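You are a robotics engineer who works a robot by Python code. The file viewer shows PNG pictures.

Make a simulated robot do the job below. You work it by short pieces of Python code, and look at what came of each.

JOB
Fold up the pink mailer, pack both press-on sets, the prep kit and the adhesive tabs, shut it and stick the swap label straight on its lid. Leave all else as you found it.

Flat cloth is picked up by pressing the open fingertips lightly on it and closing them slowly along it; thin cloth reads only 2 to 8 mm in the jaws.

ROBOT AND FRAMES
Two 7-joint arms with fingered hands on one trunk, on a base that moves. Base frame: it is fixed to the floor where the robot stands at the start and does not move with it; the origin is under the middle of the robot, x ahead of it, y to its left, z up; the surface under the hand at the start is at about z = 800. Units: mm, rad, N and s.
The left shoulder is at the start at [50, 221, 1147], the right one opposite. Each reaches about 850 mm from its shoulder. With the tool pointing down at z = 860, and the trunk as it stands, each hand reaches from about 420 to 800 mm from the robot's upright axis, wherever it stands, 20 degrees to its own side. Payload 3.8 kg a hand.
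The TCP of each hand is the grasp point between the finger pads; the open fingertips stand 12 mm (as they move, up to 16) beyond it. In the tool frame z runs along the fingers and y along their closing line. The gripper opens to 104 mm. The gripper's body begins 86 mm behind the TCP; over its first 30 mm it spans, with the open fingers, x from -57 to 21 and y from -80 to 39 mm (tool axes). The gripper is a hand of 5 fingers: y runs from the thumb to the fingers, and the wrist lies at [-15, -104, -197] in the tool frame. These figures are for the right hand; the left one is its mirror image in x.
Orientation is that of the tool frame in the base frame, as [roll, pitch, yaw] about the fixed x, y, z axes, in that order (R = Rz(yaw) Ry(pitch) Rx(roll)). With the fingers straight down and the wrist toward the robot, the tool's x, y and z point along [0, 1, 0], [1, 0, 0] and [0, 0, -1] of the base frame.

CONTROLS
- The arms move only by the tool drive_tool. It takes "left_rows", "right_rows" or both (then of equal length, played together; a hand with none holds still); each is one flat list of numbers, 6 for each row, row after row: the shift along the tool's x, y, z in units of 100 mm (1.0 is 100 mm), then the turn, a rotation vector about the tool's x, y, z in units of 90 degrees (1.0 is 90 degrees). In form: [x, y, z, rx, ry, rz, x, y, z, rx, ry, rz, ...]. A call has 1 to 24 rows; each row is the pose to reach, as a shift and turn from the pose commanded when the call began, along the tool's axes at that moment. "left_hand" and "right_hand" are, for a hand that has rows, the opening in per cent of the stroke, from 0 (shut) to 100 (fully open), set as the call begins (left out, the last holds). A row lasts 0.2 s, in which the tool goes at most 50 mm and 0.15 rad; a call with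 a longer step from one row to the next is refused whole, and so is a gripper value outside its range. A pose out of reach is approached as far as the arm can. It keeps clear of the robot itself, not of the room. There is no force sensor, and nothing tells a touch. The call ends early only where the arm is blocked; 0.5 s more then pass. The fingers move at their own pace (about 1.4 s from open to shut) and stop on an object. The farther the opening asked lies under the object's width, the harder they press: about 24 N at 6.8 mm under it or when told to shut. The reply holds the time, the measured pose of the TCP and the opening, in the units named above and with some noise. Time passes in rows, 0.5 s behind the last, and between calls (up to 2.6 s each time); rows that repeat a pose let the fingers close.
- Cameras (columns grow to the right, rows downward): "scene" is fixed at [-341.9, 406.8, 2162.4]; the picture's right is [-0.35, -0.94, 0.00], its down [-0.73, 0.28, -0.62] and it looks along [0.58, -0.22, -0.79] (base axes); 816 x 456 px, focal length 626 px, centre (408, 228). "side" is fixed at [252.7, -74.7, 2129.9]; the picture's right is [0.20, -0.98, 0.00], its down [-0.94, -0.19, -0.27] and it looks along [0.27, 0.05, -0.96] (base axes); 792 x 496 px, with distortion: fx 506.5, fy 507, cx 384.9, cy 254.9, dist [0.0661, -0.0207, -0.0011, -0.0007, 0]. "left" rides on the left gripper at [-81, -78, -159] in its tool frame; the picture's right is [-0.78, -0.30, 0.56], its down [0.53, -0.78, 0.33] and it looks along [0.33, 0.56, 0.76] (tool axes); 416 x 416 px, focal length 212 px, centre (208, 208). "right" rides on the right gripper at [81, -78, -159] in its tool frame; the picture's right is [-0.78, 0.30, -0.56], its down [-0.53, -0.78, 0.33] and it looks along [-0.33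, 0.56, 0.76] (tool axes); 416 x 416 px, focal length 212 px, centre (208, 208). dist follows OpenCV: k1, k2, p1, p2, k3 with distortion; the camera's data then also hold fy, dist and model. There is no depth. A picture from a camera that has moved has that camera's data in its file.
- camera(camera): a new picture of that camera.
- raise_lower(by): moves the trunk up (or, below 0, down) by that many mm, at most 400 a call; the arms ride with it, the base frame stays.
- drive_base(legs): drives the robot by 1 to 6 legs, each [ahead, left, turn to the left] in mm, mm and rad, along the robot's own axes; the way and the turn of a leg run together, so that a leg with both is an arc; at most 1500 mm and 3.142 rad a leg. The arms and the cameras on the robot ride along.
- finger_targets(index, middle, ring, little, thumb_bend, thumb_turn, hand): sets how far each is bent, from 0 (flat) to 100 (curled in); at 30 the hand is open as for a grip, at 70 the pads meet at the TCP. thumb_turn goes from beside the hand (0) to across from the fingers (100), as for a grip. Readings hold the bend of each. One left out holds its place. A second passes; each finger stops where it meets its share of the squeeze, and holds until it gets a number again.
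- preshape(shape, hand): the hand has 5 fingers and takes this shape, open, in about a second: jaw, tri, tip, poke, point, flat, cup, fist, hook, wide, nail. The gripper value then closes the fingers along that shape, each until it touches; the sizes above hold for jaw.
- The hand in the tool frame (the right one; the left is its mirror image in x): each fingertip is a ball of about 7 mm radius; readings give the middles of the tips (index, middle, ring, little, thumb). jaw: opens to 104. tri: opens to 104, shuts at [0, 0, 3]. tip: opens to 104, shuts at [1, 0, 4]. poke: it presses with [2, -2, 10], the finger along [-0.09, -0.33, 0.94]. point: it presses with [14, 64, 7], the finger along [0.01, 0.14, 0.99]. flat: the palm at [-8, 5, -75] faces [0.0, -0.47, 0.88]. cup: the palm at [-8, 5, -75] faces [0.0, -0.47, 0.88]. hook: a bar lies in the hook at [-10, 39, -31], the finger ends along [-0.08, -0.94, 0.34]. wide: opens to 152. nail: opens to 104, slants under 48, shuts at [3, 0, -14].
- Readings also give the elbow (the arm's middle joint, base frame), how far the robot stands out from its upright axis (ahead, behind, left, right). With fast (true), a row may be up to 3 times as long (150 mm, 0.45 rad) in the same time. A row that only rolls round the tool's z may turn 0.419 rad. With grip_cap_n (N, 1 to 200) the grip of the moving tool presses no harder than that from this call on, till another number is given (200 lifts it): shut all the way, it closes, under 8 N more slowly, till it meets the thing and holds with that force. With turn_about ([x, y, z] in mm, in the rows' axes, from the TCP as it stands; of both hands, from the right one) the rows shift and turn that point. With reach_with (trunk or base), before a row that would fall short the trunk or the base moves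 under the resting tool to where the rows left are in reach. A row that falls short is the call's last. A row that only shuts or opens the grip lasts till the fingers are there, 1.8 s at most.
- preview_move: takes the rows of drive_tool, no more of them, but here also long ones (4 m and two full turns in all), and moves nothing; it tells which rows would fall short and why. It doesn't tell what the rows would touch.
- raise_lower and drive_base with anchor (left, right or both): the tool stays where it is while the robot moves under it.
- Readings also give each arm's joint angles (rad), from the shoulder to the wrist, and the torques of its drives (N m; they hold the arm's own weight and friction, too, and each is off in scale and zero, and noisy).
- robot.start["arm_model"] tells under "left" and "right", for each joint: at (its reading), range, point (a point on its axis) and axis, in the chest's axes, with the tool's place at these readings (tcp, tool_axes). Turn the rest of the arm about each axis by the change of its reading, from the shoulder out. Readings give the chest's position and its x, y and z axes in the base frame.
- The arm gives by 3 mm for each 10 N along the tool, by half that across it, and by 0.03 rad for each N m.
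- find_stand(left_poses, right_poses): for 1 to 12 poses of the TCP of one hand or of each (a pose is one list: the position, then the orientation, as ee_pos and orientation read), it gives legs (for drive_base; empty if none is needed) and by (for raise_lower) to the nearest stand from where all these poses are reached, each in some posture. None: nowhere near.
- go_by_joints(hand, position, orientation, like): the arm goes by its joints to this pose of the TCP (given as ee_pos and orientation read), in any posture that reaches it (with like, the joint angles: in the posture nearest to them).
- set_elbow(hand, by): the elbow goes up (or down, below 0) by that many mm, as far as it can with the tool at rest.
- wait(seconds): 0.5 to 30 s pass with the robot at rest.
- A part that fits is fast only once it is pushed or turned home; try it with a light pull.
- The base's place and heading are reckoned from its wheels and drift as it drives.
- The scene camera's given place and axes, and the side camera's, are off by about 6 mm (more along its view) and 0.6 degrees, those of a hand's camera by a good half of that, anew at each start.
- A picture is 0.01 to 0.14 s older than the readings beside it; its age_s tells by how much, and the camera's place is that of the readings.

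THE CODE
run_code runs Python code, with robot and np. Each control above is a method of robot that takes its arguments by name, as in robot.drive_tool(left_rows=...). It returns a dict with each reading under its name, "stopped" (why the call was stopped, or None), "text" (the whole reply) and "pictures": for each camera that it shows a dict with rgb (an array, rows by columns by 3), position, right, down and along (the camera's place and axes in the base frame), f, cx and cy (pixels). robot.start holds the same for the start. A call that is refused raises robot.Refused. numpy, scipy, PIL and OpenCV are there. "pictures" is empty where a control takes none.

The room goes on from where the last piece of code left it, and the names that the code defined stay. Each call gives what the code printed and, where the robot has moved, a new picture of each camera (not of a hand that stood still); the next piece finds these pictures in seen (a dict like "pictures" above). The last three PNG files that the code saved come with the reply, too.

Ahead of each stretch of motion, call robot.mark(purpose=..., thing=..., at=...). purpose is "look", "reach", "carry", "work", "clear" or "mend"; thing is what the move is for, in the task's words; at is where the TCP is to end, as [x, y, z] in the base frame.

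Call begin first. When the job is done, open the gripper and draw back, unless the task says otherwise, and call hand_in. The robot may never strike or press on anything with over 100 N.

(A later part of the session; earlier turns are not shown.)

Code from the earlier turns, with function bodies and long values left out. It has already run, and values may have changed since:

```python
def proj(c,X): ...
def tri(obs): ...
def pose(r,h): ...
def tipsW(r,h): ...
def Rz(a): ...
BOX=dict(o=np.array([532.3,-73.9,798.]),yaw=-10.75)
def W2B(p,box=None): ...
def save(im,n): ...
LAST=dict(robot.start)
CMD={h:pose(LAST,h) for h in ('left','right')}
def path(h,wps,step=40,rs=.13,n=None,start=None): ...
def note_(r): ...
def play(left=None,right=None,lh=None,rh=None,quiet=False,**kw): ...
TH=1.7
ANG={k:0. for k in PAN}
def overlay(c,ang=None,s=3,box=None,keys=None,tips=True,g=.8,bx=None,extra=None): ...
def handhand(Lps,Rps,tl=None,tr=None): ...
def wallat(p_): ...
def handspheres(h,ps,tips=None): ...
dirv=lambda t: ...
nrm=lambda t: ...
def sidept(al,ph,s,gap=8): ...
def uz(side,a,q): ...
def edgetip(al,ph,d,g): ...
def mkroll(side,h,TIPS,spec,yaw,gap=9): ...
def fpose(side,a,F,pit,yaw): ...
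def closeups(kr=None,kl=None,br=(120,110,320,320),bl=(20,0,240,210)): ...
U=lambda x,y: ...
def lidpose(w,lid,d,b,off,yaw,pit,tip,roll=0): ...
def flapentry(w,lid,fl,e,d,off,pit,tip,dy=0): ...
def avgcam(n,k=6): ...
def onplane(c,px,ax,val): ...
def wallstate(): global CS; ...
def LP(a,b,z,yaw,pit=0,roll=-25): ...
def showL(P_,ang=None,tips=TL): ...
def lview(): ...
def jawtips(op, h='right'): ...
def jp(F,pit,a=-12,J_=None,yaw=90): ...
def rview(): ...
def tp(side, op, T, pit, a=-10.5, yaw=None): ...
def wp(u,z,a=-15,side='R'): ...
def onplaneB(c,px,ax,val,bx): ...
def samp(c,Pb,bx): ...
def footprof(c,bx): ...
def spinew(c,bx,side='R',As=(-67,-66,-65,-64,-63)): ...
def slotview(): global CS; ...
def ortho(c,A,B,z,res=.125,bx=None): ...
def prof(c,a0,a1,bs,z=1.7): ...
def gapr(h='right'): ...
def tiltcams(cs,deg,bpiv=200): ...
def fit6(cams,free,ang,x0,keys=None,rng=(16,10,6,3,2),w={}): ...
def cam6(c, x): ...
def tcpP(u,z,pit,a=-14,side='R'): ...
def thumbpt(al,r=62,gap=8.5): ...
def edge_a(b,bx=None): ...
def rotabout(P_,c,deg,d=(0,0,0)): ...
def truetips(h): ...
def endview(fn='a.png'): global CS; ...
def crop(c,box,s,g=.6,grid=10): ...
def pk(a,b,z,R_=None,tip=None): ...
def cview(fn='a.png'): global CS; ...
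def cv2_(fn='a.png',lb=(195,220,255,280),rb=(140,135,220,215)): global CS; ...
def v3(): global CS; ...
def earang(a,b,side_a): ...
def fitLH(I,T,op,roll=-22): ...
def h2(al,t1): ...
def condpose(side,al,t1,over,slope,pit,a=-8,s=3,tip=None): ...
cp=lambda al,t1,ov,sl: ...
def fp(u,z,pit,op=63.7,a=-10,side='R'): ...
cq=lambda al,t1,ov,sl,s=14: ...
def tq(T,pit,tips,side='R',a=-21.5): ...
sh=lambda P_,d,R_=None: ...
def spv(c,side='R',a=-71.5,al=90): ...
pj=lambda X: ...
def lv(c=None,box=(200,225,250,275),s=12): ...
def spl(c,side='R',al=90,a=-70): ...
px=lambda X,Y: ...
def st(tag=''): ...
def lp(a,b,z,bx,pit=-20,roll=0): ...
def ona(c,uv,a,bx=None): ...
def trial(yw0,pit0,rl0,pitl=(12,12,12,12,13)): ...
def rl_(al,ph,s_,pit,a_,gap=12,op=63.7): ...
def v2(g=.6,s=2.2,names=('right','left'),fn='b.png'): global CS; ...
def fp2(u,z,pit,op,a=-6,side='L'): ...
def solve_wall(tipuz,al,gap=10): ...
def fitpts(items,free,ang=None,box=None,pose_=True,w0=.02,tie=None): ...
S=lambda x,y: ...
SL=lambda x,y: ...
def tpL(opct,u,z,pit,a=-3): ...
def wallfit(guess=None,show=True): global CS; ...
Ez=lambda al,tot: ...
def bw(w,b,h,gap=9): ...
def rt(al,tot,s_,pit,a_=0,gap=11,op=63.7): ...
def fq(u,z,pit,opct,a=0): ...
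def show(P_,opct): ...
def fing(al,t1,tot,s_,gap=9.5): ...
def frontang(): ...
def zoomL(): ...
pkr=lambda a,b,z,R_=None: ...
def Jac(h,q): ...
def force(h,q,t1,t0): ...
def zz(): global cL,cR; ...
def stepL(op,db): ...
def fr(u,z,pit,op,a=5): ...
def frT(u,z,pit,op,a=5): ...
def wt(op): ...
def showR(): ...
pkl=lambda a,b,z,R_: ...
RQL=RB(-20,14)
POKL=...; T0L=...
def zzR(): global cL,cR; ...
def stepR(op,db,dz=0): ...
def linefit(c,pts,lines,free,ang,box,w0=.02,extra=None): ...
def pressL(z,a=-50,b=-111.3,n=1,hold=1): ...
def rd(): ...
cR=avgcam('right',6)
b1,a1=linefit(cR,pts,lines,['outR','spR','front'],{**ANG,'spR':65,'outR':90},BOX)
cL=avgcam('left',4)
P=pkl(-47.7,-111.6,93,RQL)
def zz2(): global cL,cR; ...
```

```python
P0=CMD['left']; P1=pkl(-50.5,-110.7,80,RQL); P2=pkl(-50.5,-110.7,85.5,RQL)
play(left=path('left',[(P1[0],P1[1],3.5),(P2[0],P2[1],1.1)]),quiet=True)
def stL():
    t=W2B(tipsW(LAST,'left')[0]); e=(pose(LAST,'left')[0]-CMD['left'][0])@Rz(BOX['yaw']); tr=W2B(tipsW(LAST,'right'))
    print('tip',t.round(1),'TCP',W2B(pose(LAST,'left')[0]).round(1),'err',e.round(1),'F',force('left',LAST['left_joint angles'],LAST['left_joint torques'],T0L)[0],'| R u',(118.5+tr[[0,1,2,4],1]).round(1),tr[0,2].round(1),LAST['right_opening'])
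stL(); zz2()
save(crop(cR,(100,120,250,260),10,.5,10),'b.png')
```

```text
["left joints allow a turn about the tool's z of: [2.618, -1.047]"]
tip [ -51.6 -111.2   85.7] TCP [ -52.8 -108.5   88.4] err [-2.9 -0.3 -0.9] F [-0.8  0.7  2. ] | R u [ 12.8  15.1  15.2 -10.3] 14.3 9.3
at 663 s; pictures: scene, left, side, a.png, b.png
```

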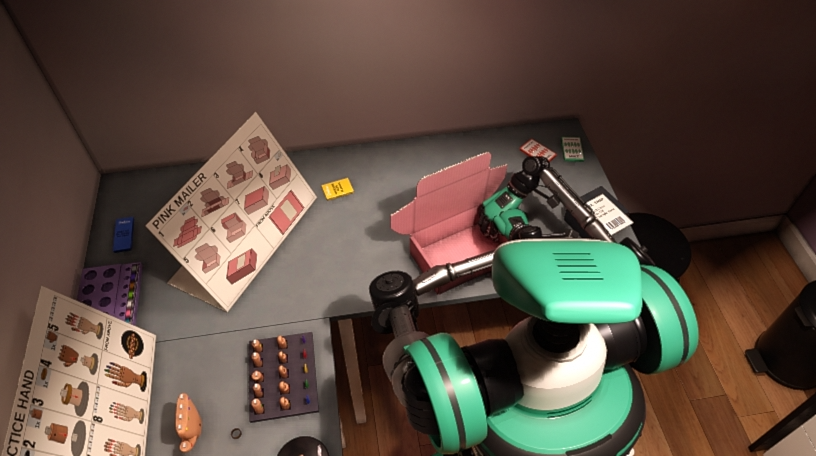

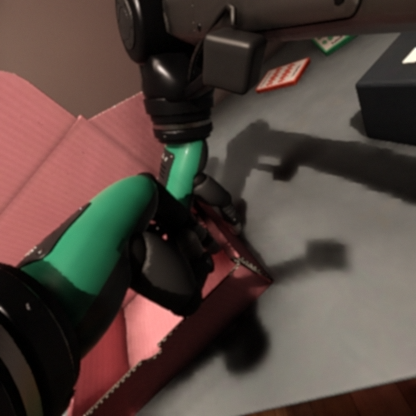

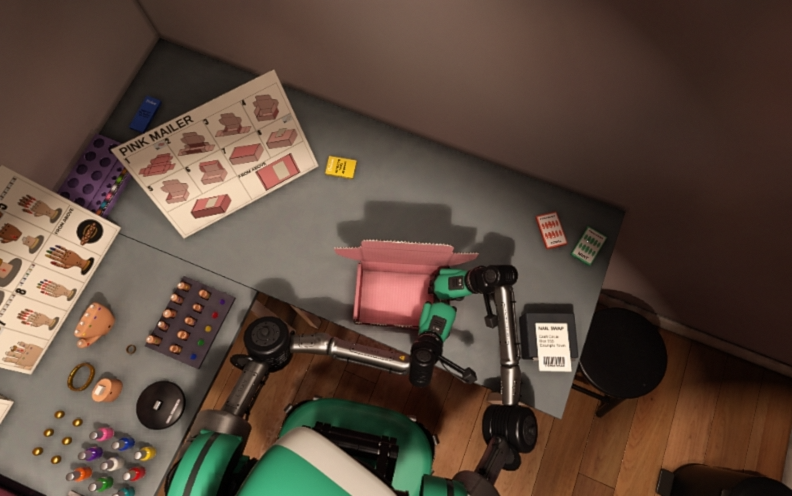

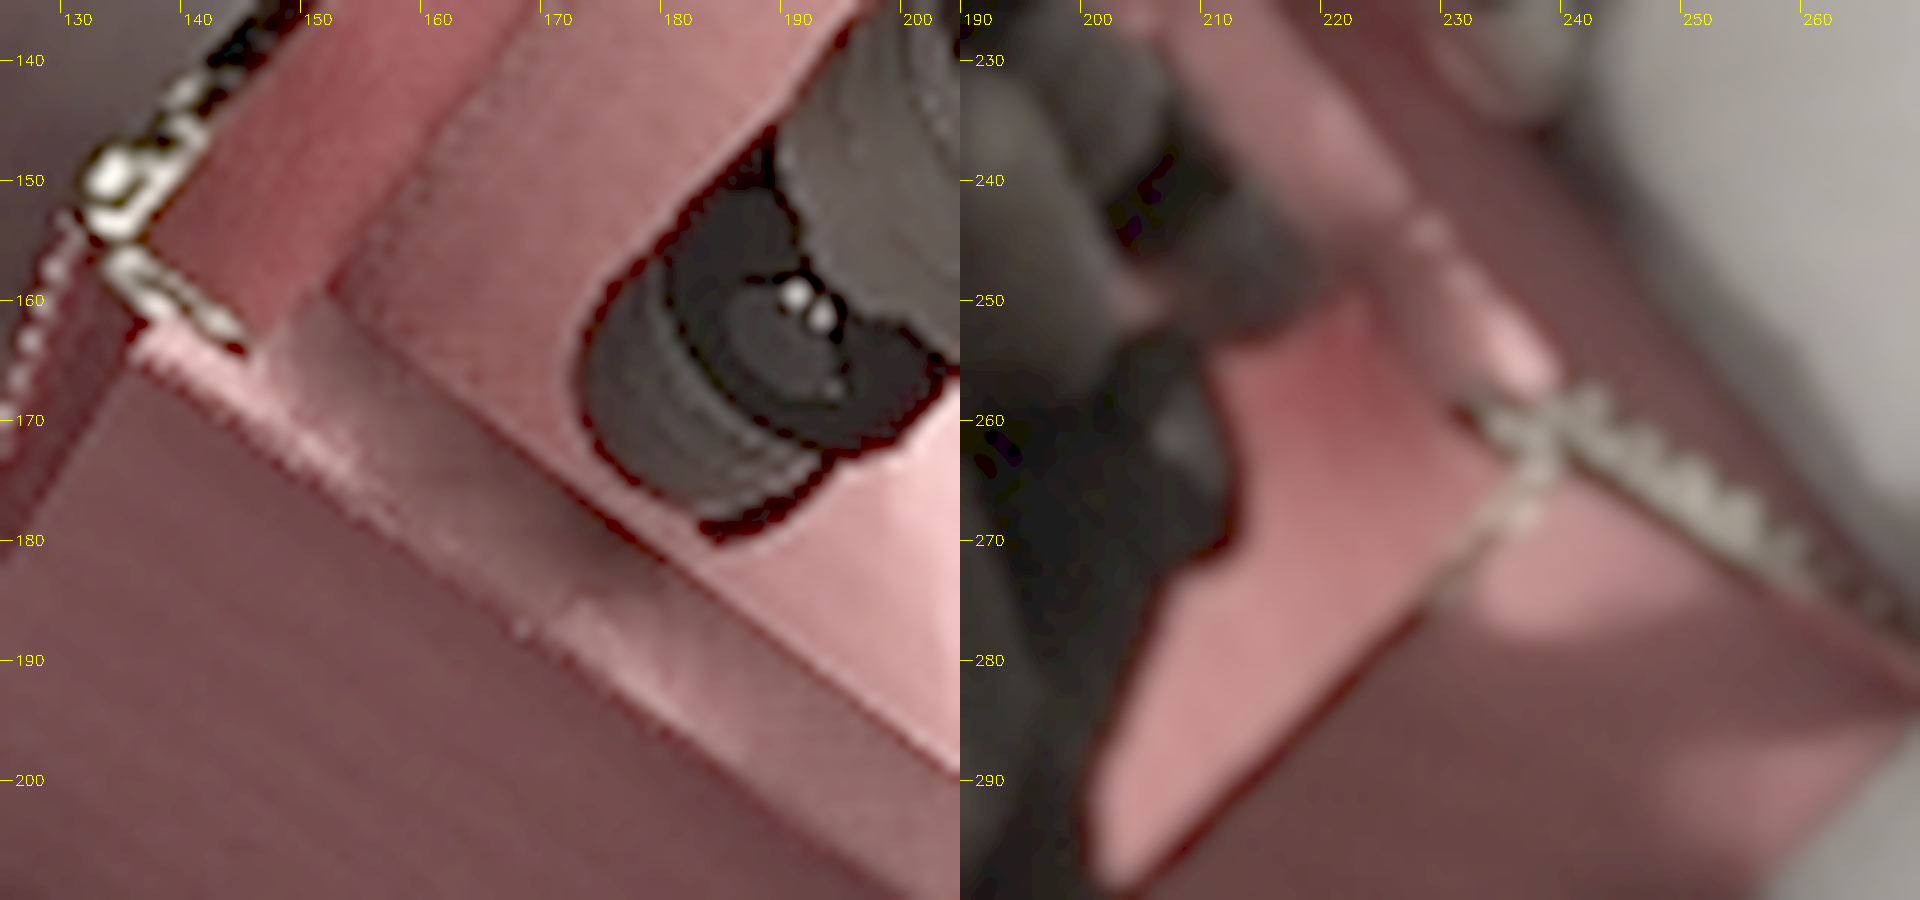

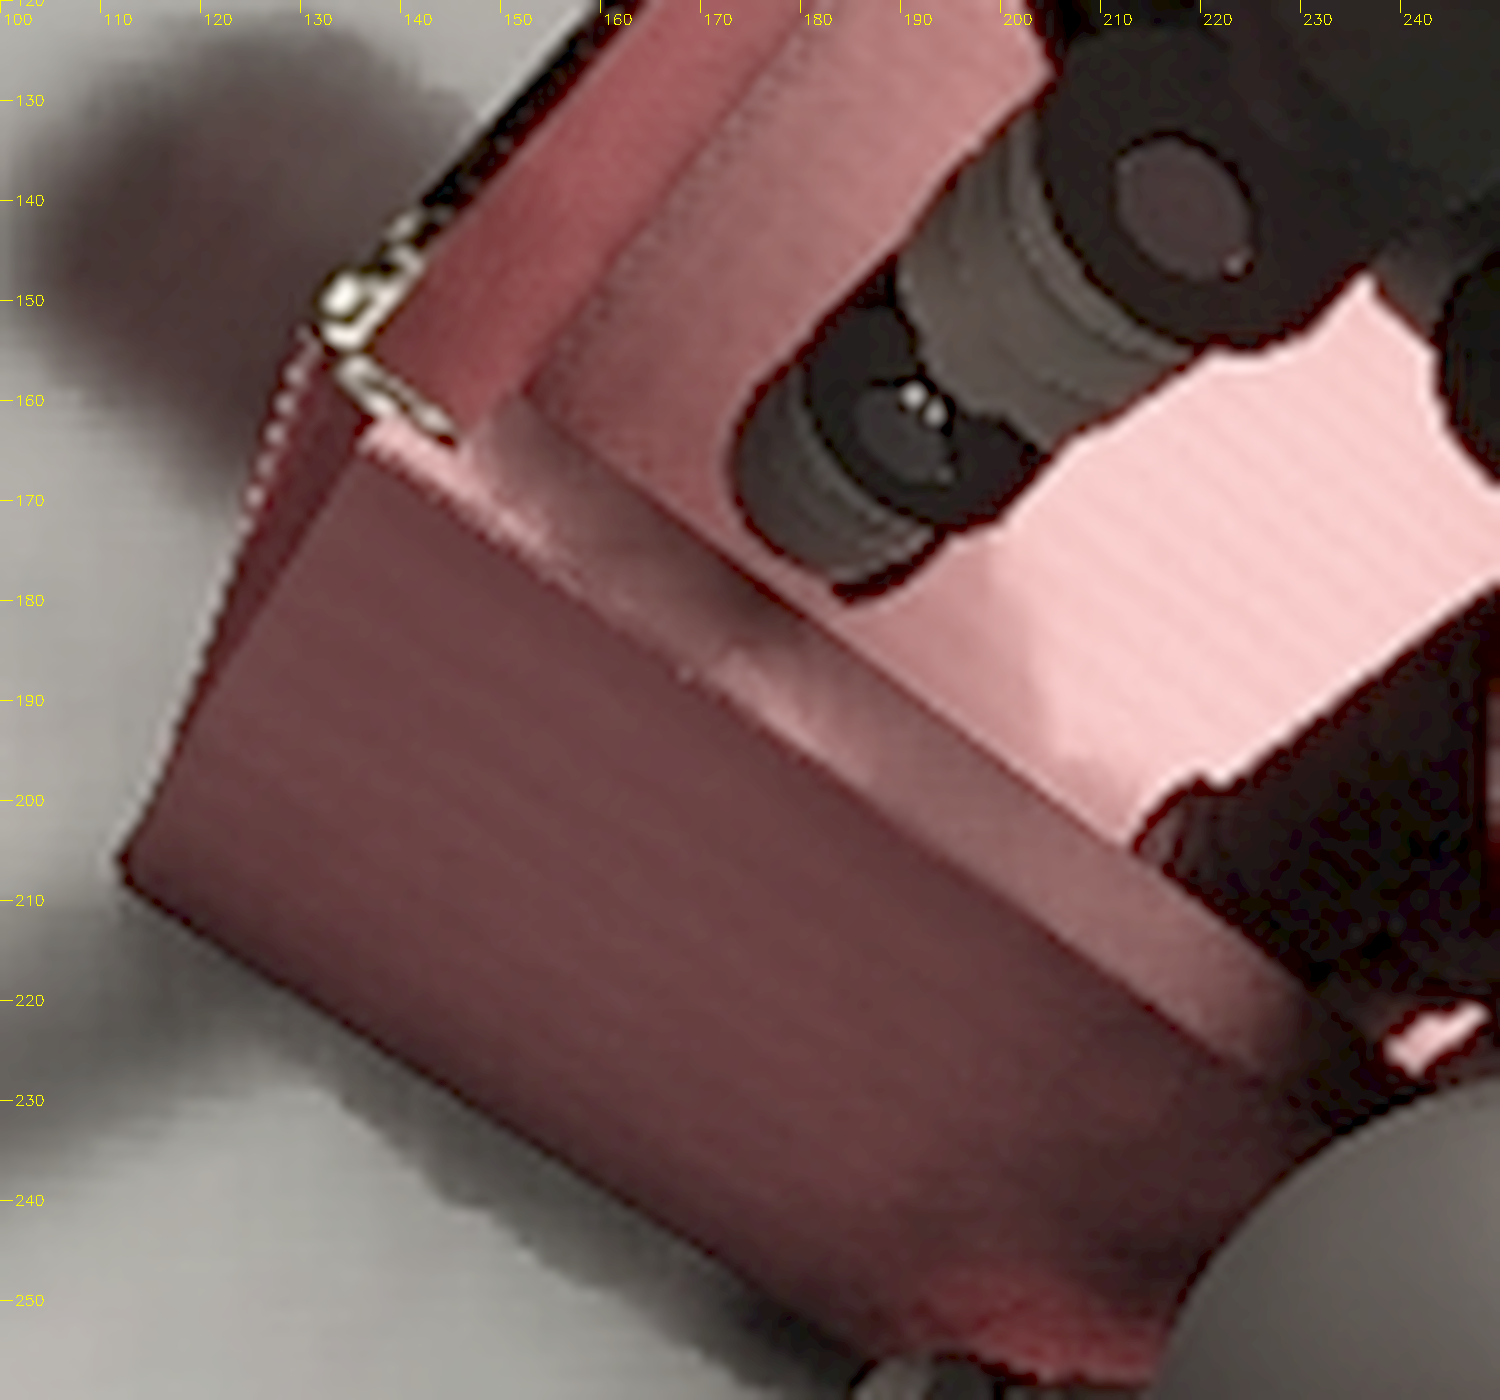

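```python
pressL(79,a=-49.5,b=-112.2)
pressL(68,a=-49.5,b=-111.5,n=3)
zz2()
```

```text
["left joints allow a turn about the tool's z of: [2.618, -1.047]"]
cmd 79 tip [ -50.2 -110.6   79.8] TCP [ -51.5 -107.8   82.5] err [-2.5  1.8 -0.3] F [-1.1 -0.4  1.4] bend 71.0 | R u [13.6 14.8 14.8 -9.2] 13.3 8.3
["left joints allow a turn about the tool's z of: [2.618, -1.047]"]
cmd 68 tip [ -50.7 -110.9   67. ] TCP [ -51.9 -108.2   69.7] err [-3.   0.8 -2.1] F [-0.9  0.8  2.4] bend 71.0 | R u [ 12.2  14.6  14.6 -11.1] 14.2 8.9
at 666 s; pictures: scene, left, side, a.png
```

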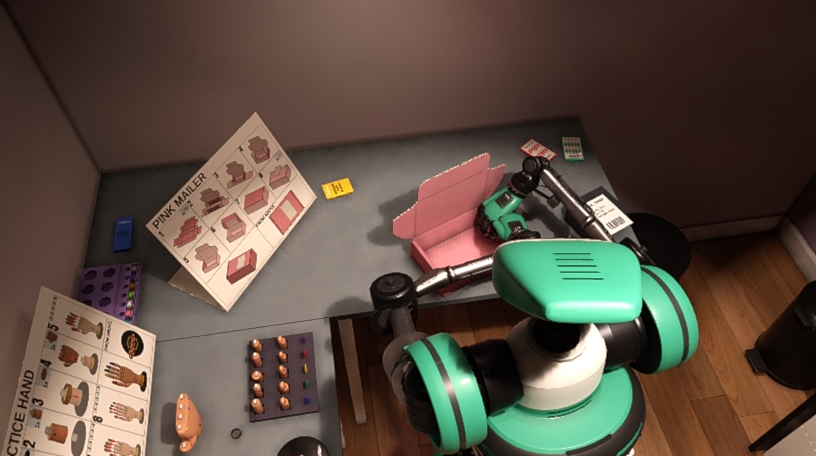

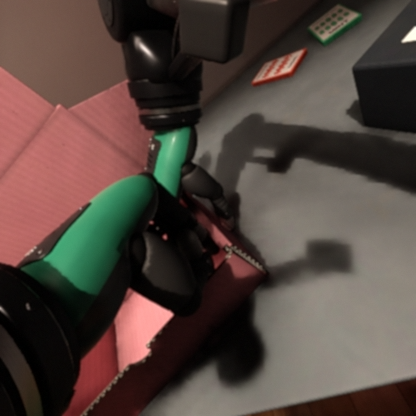

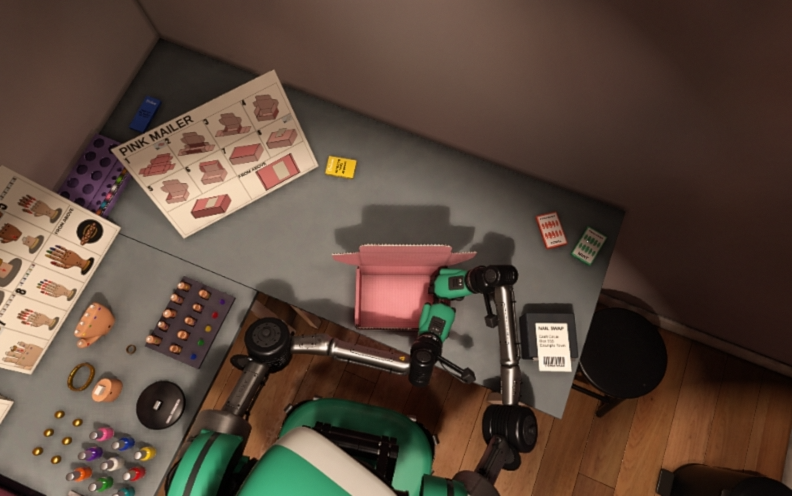

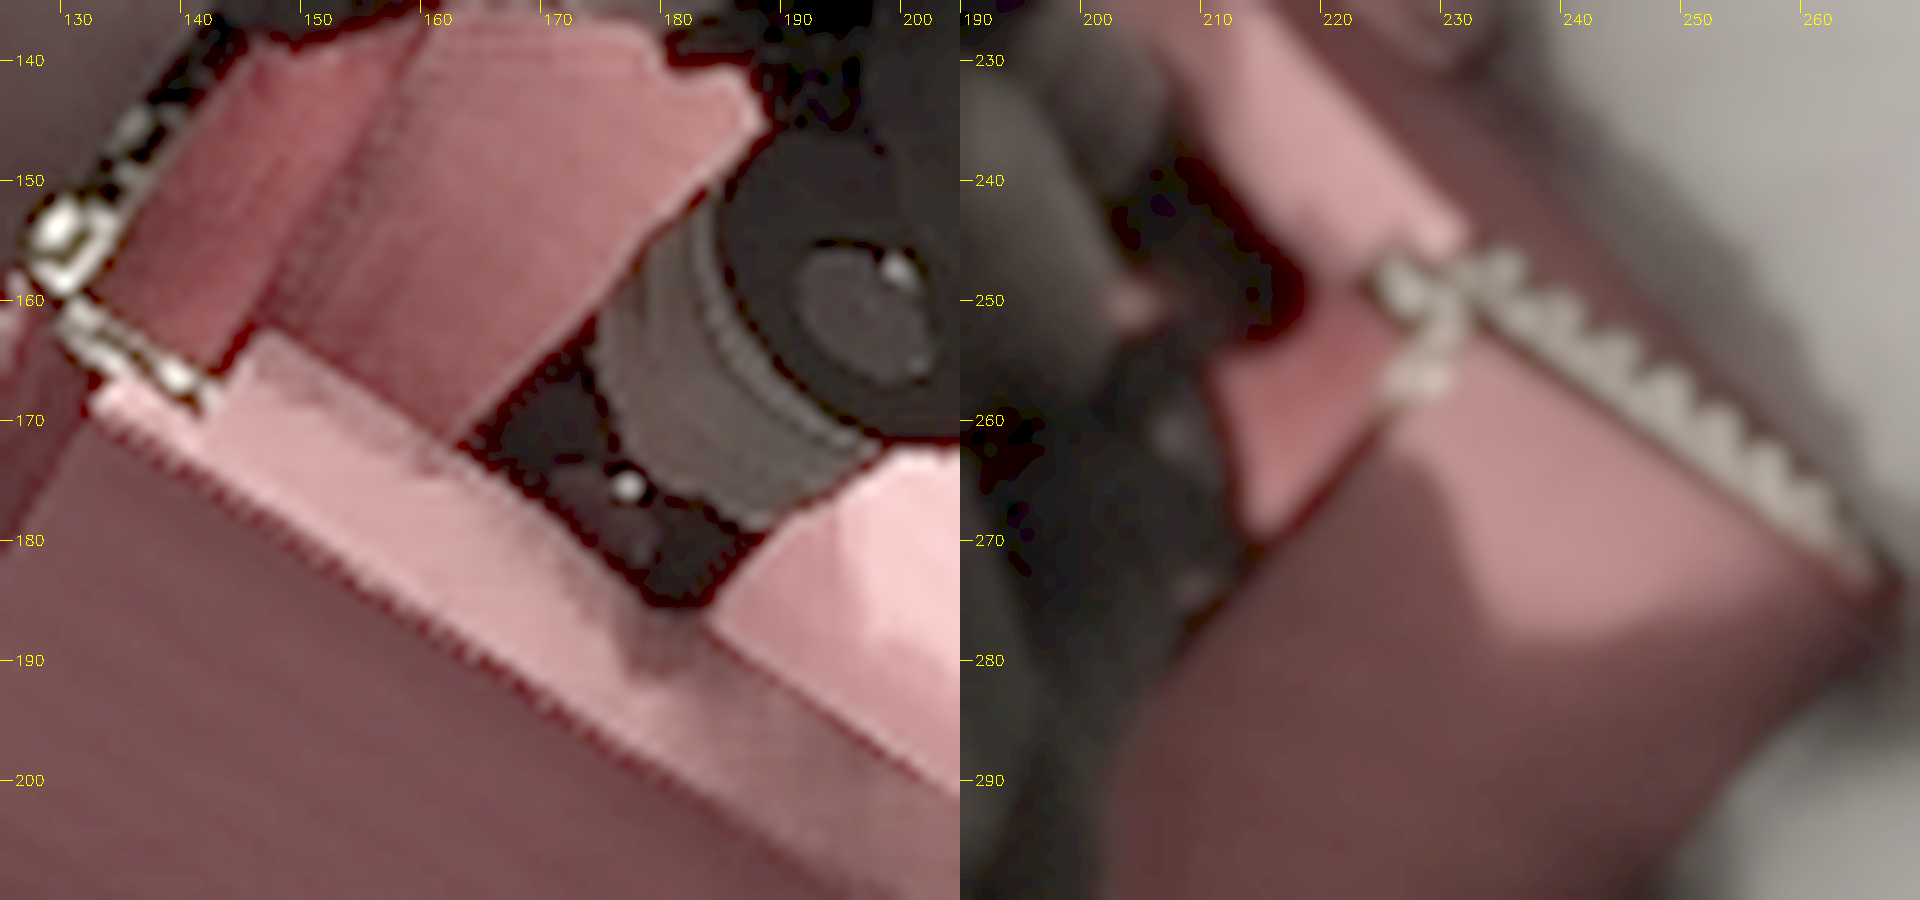

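```python
P=pkl(-49.5,-110.5,80,RQL); P2=pkl(-49.5,-112,92,RQL)
play(left=path('left',[P,P2],step=14),quiet=True); stL()
cR=avgcam('right',6); cL=avgcam('left',6)
save(crop(cR,(100,120,250,260),10,.5,10),'b.png'); save(crop(cL,(170,190,290,300),12,.5,10),'a.png')
```

```text
["left joints allow a turn about the tool's z of: [2.618, -1.047]"]
tip [ -51.5 -113.4   88.9] TCP [ -52.7 -110.6   91.6] err [-3.7 -1.1 -4.2] F [-0.3  0.4  0.3] | R u [  9.1  13.4  13.5 -13.3] 12.4 9.4
at 666 s; pictures: scene, left, side, b.png, a.png
```

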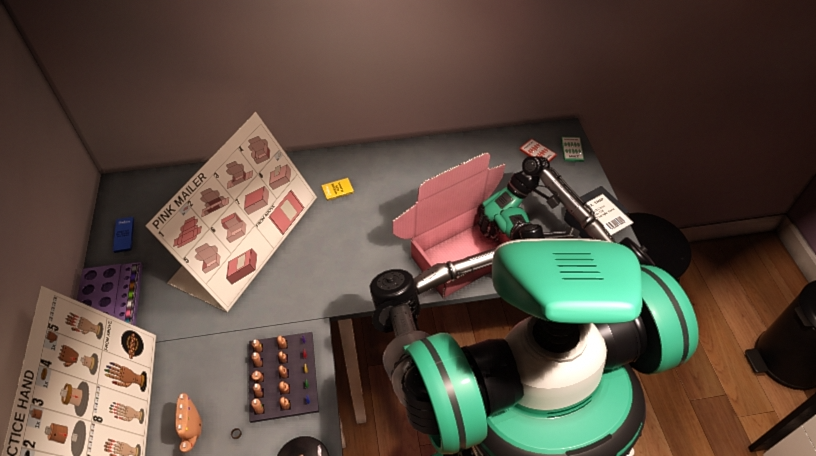

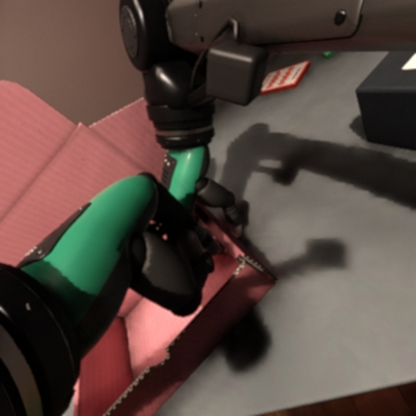

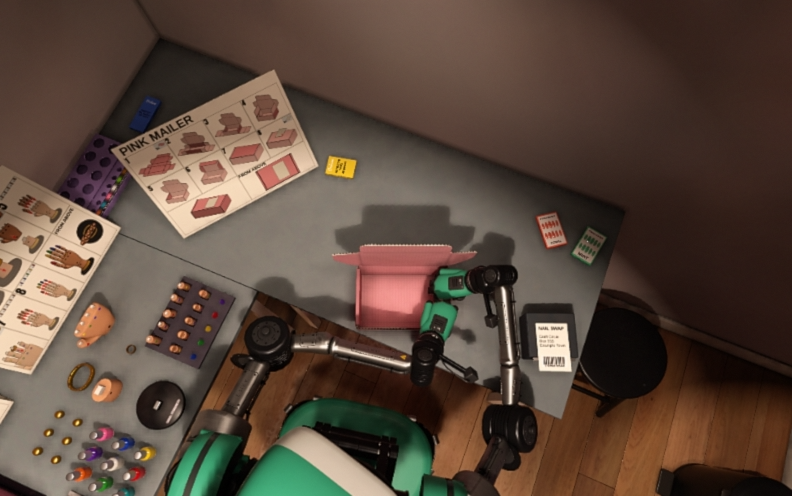

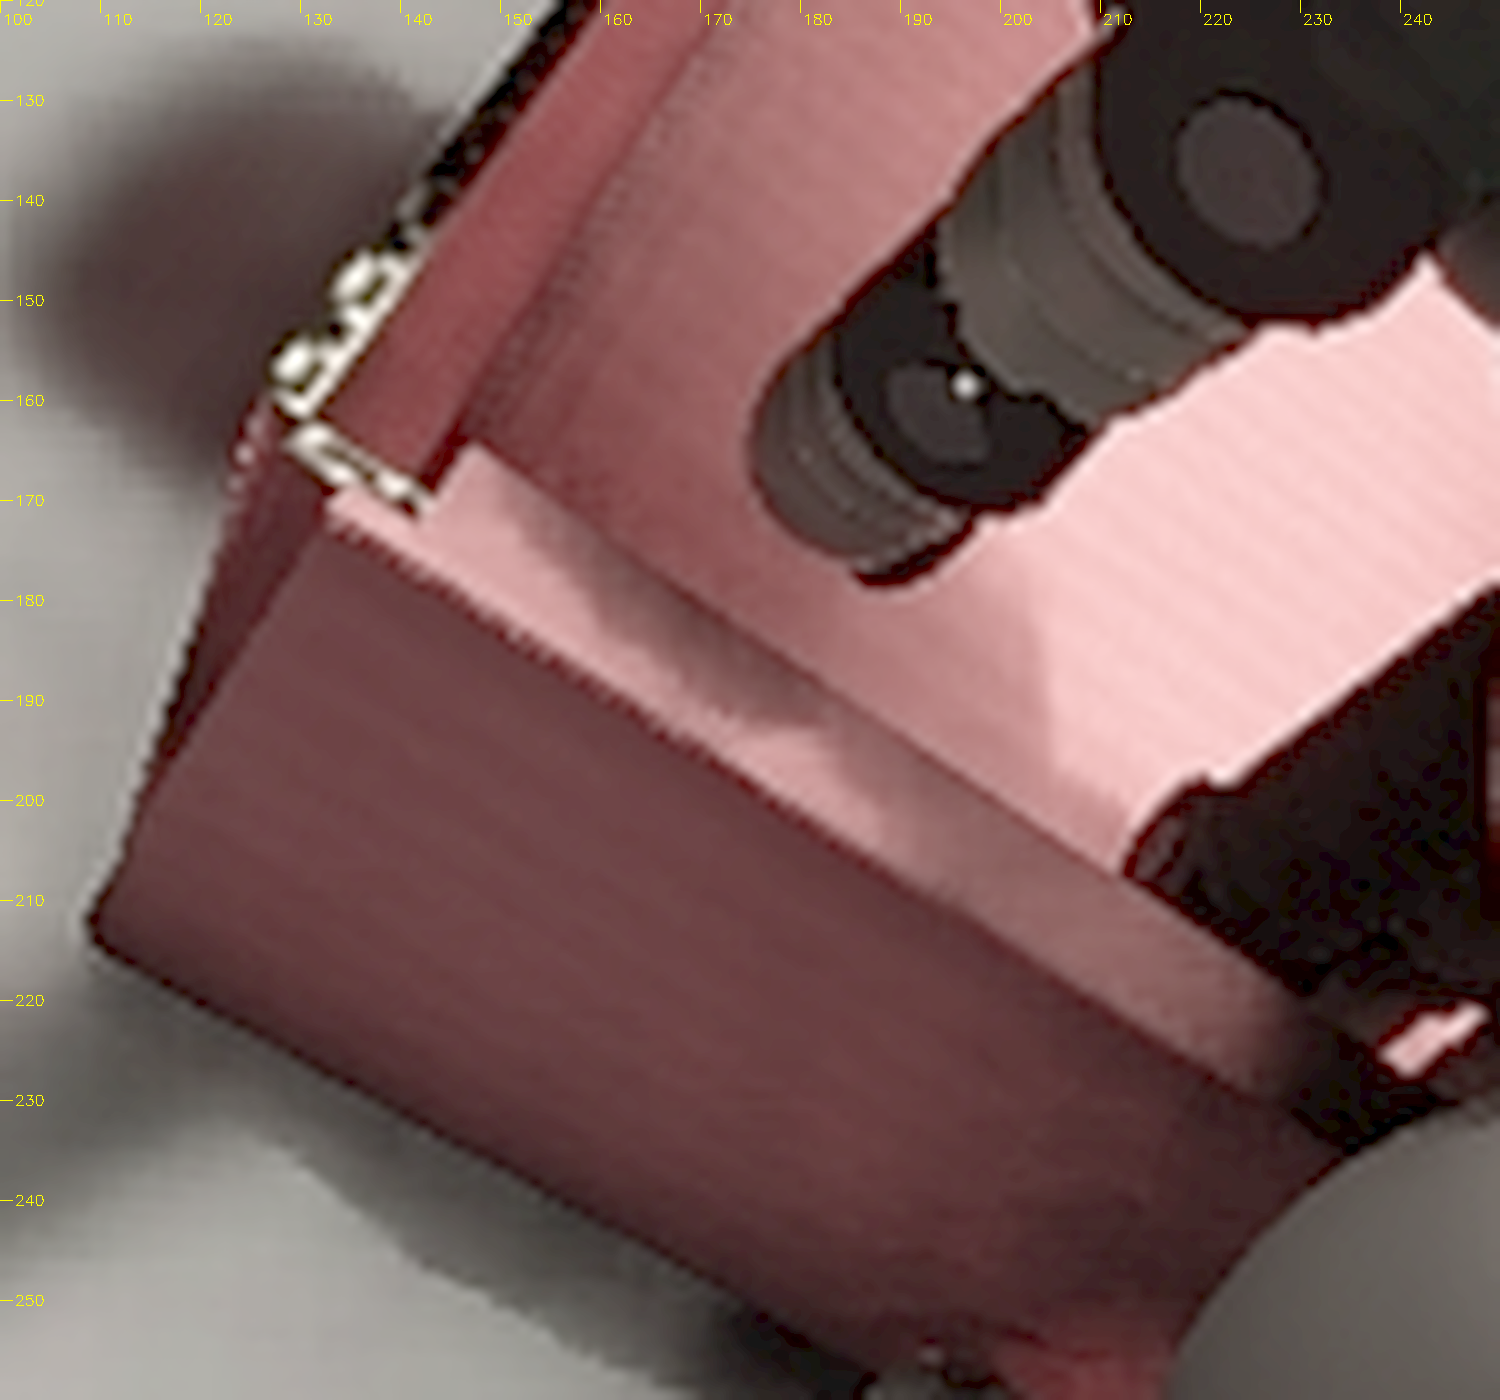

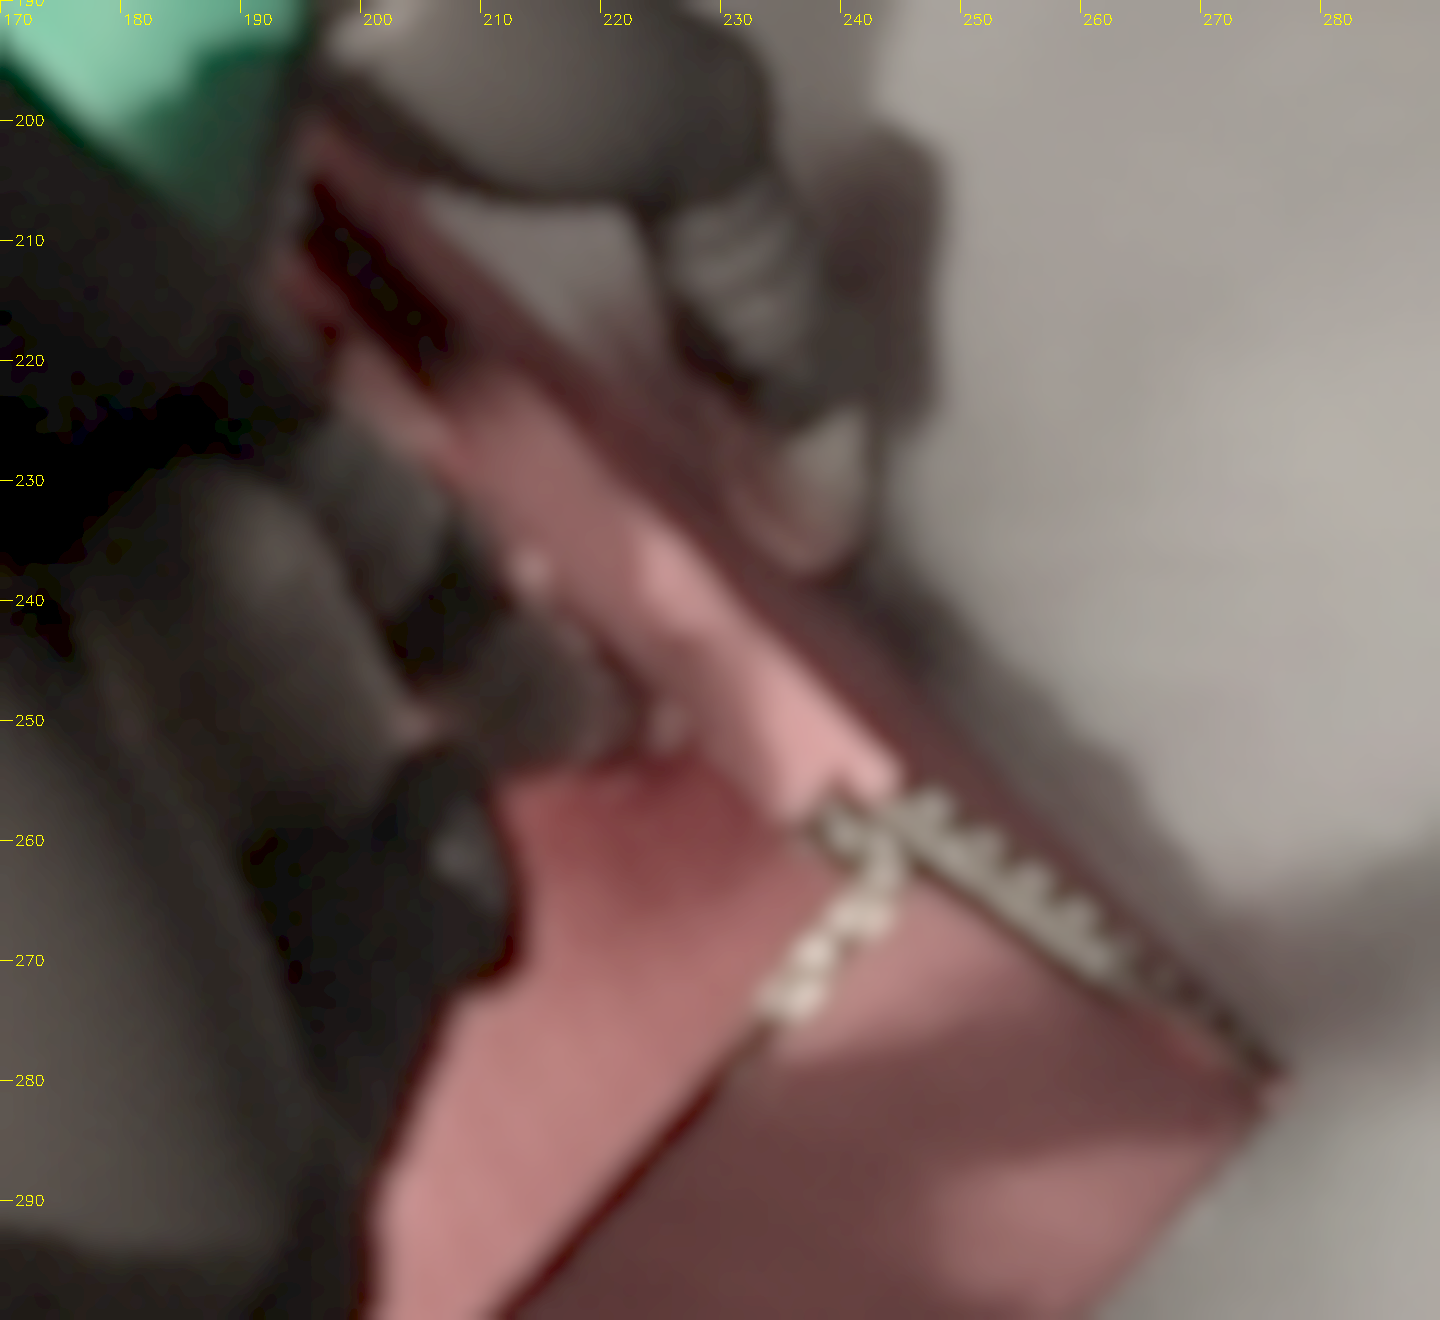

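```python
pts=[('outR',[-75.5,-192],-TH/2,(133,169.5)),('outR',[-75.5,-118.5],-TH/2,(108.7,213.3)),('spR',[-71.5,-199],-TH/2,(147.3,164.3)),('front',[-147.5,-115.5],-TH/2,(126.8,158.5))]
lines=[('outR',[-75,-118.5],[0,-118.5],-TH/2,(177,252.5)),('spR',[-75,-192],[0,-192],-TH/2,(226,230.5)),('spR',[-75,-192],[0,-192],-TH/2,(160,188.5)),('spR',[-75,-199],[0,-199],-TH/2,(212,207.5)),('spR',[-75,-199],[0,-199],-TH/2,(180,186.3))]
b1,a1=linefit(cR,pts,lines,['outR','spR','front'],{**ANG,'spR':85,'outR':90},{**BOX,'yaw':11})
print(W2B(tipsW(LAST,'right'),b1).round(1).tolist(),W2B(tipsW(LAST,'left'),b1)[0].round(1))
print(proj(cR,tipsW(LAST,'left')[:1]),proj(cL,tipsW(LAST,'left')[:1]))
print('tri tip',W2B(tri([(cR,(186.3,166)),(cL,(215.5,248.5))])[0],b1) if isinstance(tri([(cR,(186.3,166)),(cL,(215.5,248.5))]),tuple) else W2B(tri([(cR,(186.3,166)),(cL,(215.5,248.5))]),b1))
save(np.hstack([overlay(cR,a1,s=6,box=(100,120,250,270),bx=b1,keys=['outR','spR','front'],g=.5),overlay(cL,a1,s=6,box=(150,170,300,320),bx=b1,keys=['outR','spR','front'],g=.5)]),'a.png')
```

```text
[513.4 -65.8 798. ] 10.25 {'outR': 89.7, 'spR': 36.6, 'front': 85.2} [ 0.3  1.4 -1.3 -0.2  0.1 -0.4  0.1 -0.2  0.3 -0.   1.5 -0.8 -0.1 -0.3
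 -0.4 -0.2 -0.  -1.   0. ]
[[0.5, -106.0, 12.4], [17.6, -102.7, 13.1], [34.1, -103.7, 17.5], [49.3, -103.4, 29.2], [6.4, -128.8, 14.8]] [ -54.1 -106.7   88.9]
[[186.10165508 164.55091728]] [[213.44555255 245.82047487]]
tri tip [ -53.45283734 -105.09735592   85.01177128]
at 666 s; pictures: a.png
```

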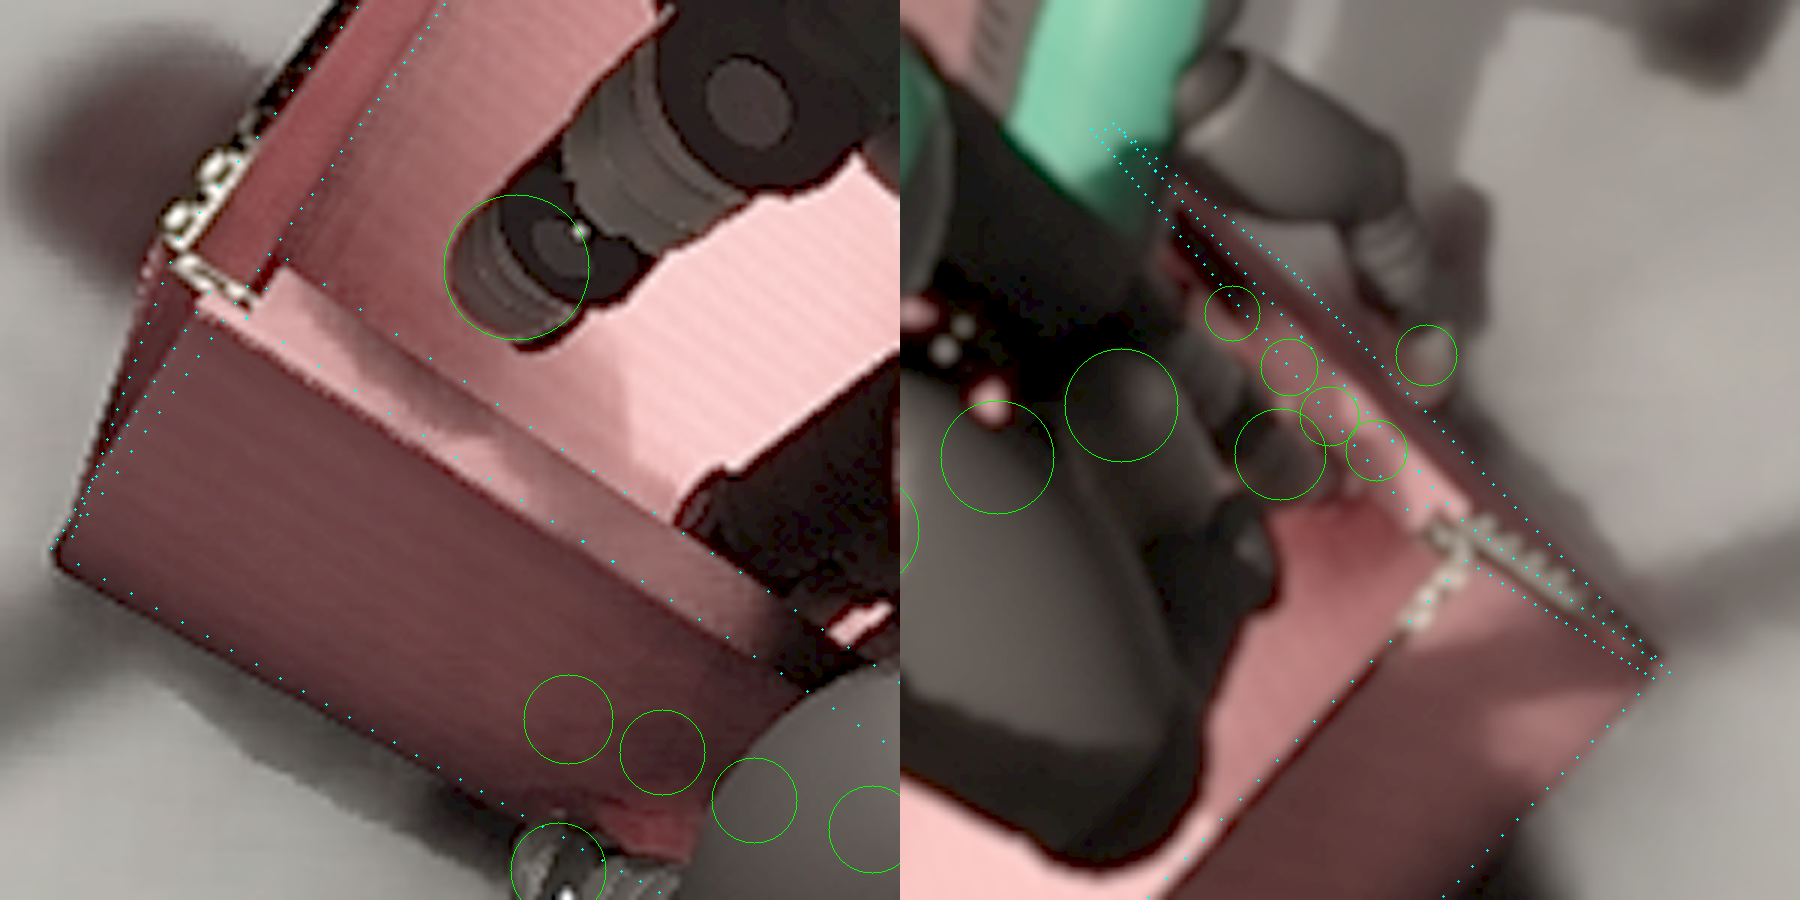

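```python
BOX.update(b1); ANG.update(spR=88,inR=91,outR=90,front=85.3)
c0=W2B(CMD['left'][0]+CMD['left'][1]@POKL[0]); print(c0.round(1))
bb=c0[1]-8; aa=c0[0]+2
play(left=[pkl(aa,bb,91,RQL)],quiet=True)
pressL(79,a=aa,b=bb,n=2)
zz2()
```

```text
[ -52.  -105.5   92. ]
["left joints allow a turn about the tool's z of: [2.618, -1.047]"]
["left joints allow a turn about the tool's z of: [2.618, -0.873]"]
cmd 79 tip [ -52.5 -113.1   85.4] TCP [ -52.4 -111.3   88.5] err [-3.1 -0.3  5.7] F [ -0.   -1.  -12.2] bend 71.0 | R u [14.1 15.7 14.8 -8.1] 12.3 9.4
at 668 s; pictures: scene, left, side, a.png
```

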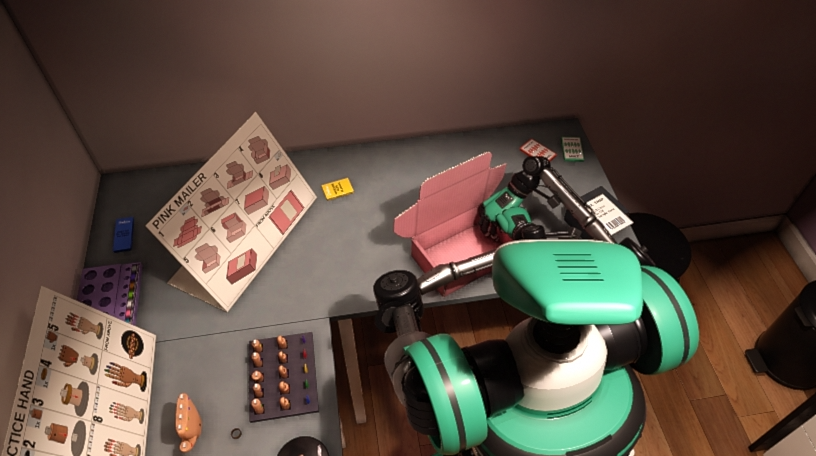

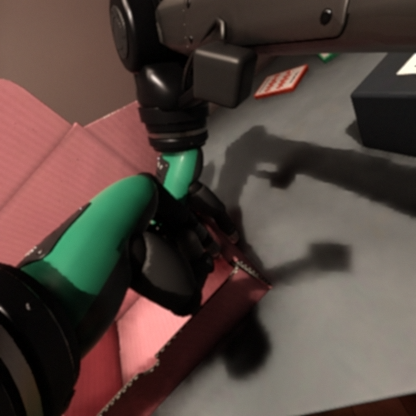

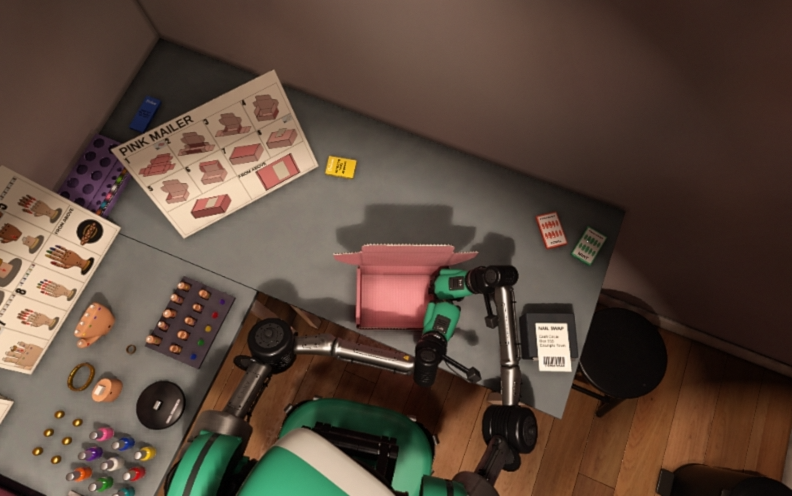

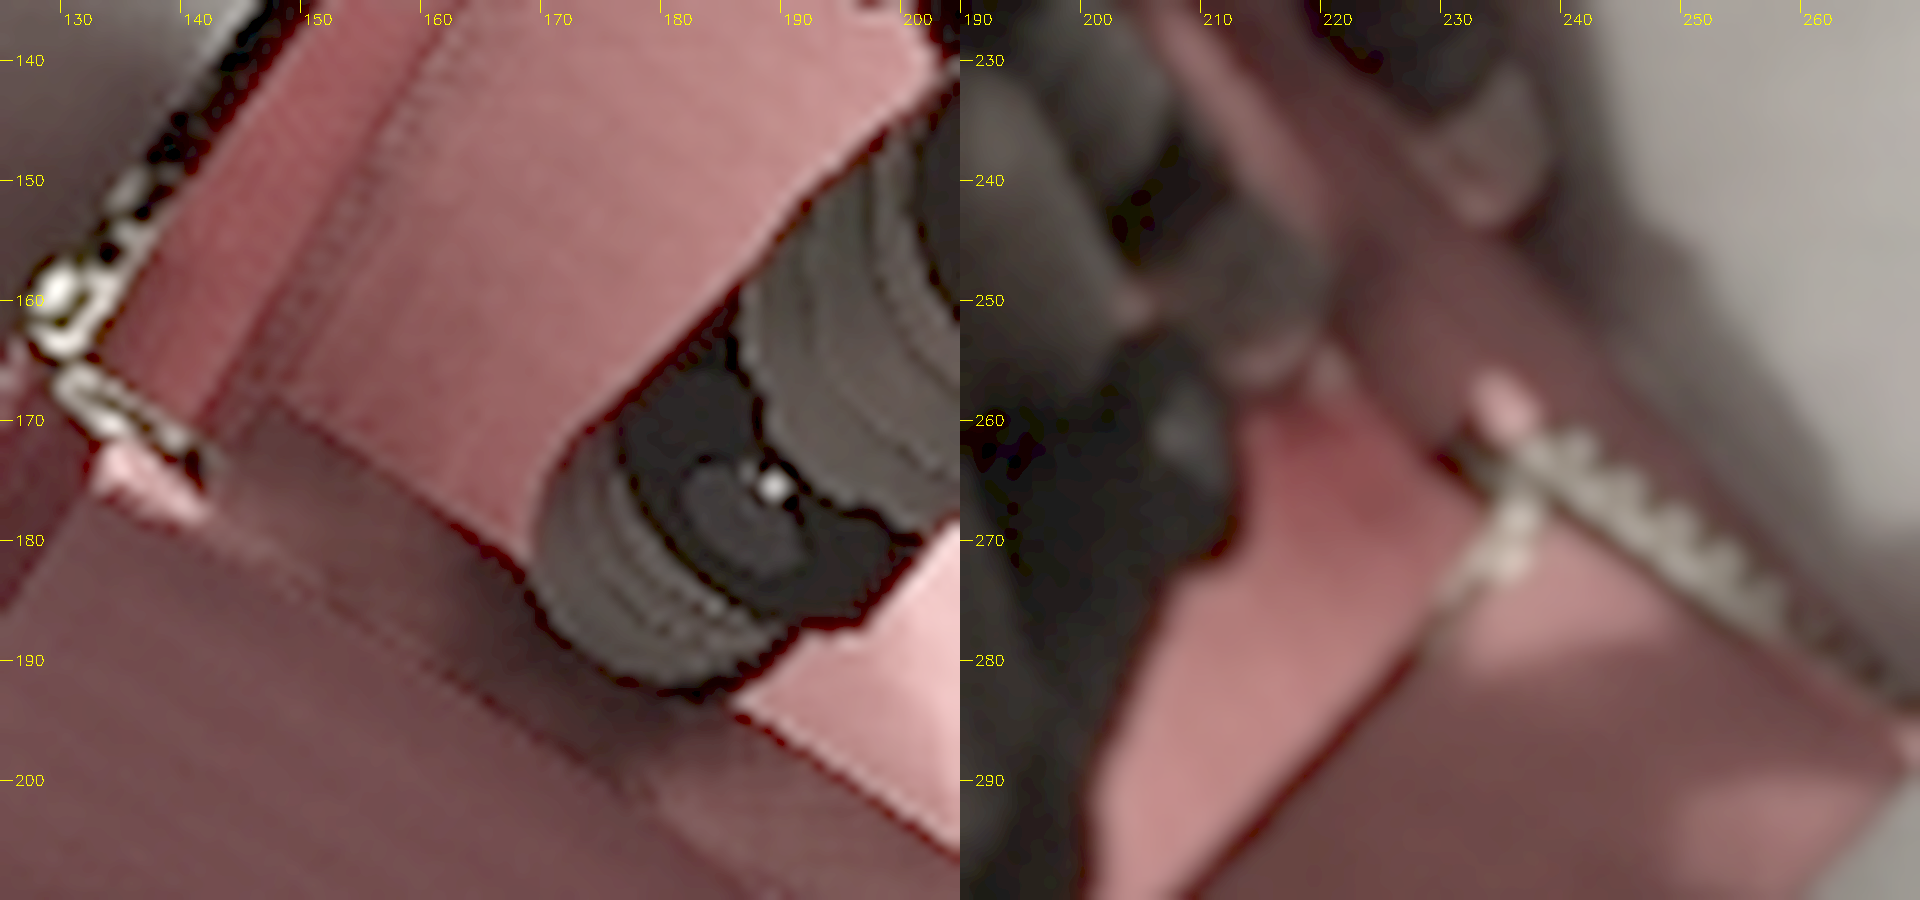

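```python
pressL(68,a=aa-1,b=bb,n=3)
zz2()
```

```text
["left joints allow a turn about the tool's z of: [2.618, -0.873]"]
cmd 68 tip [ -53.3 -115.1   85.3] TCP [ -54.9 -112.5   87.9] err [-4.5 -1.5 16.1] F [ -1.6  -0.5 -28.8] bend 71.0 | R u [14.8 15.5 14.5 -8.5] 15.1 8.1
at 669 s; pictures: scene, side, a.png
```

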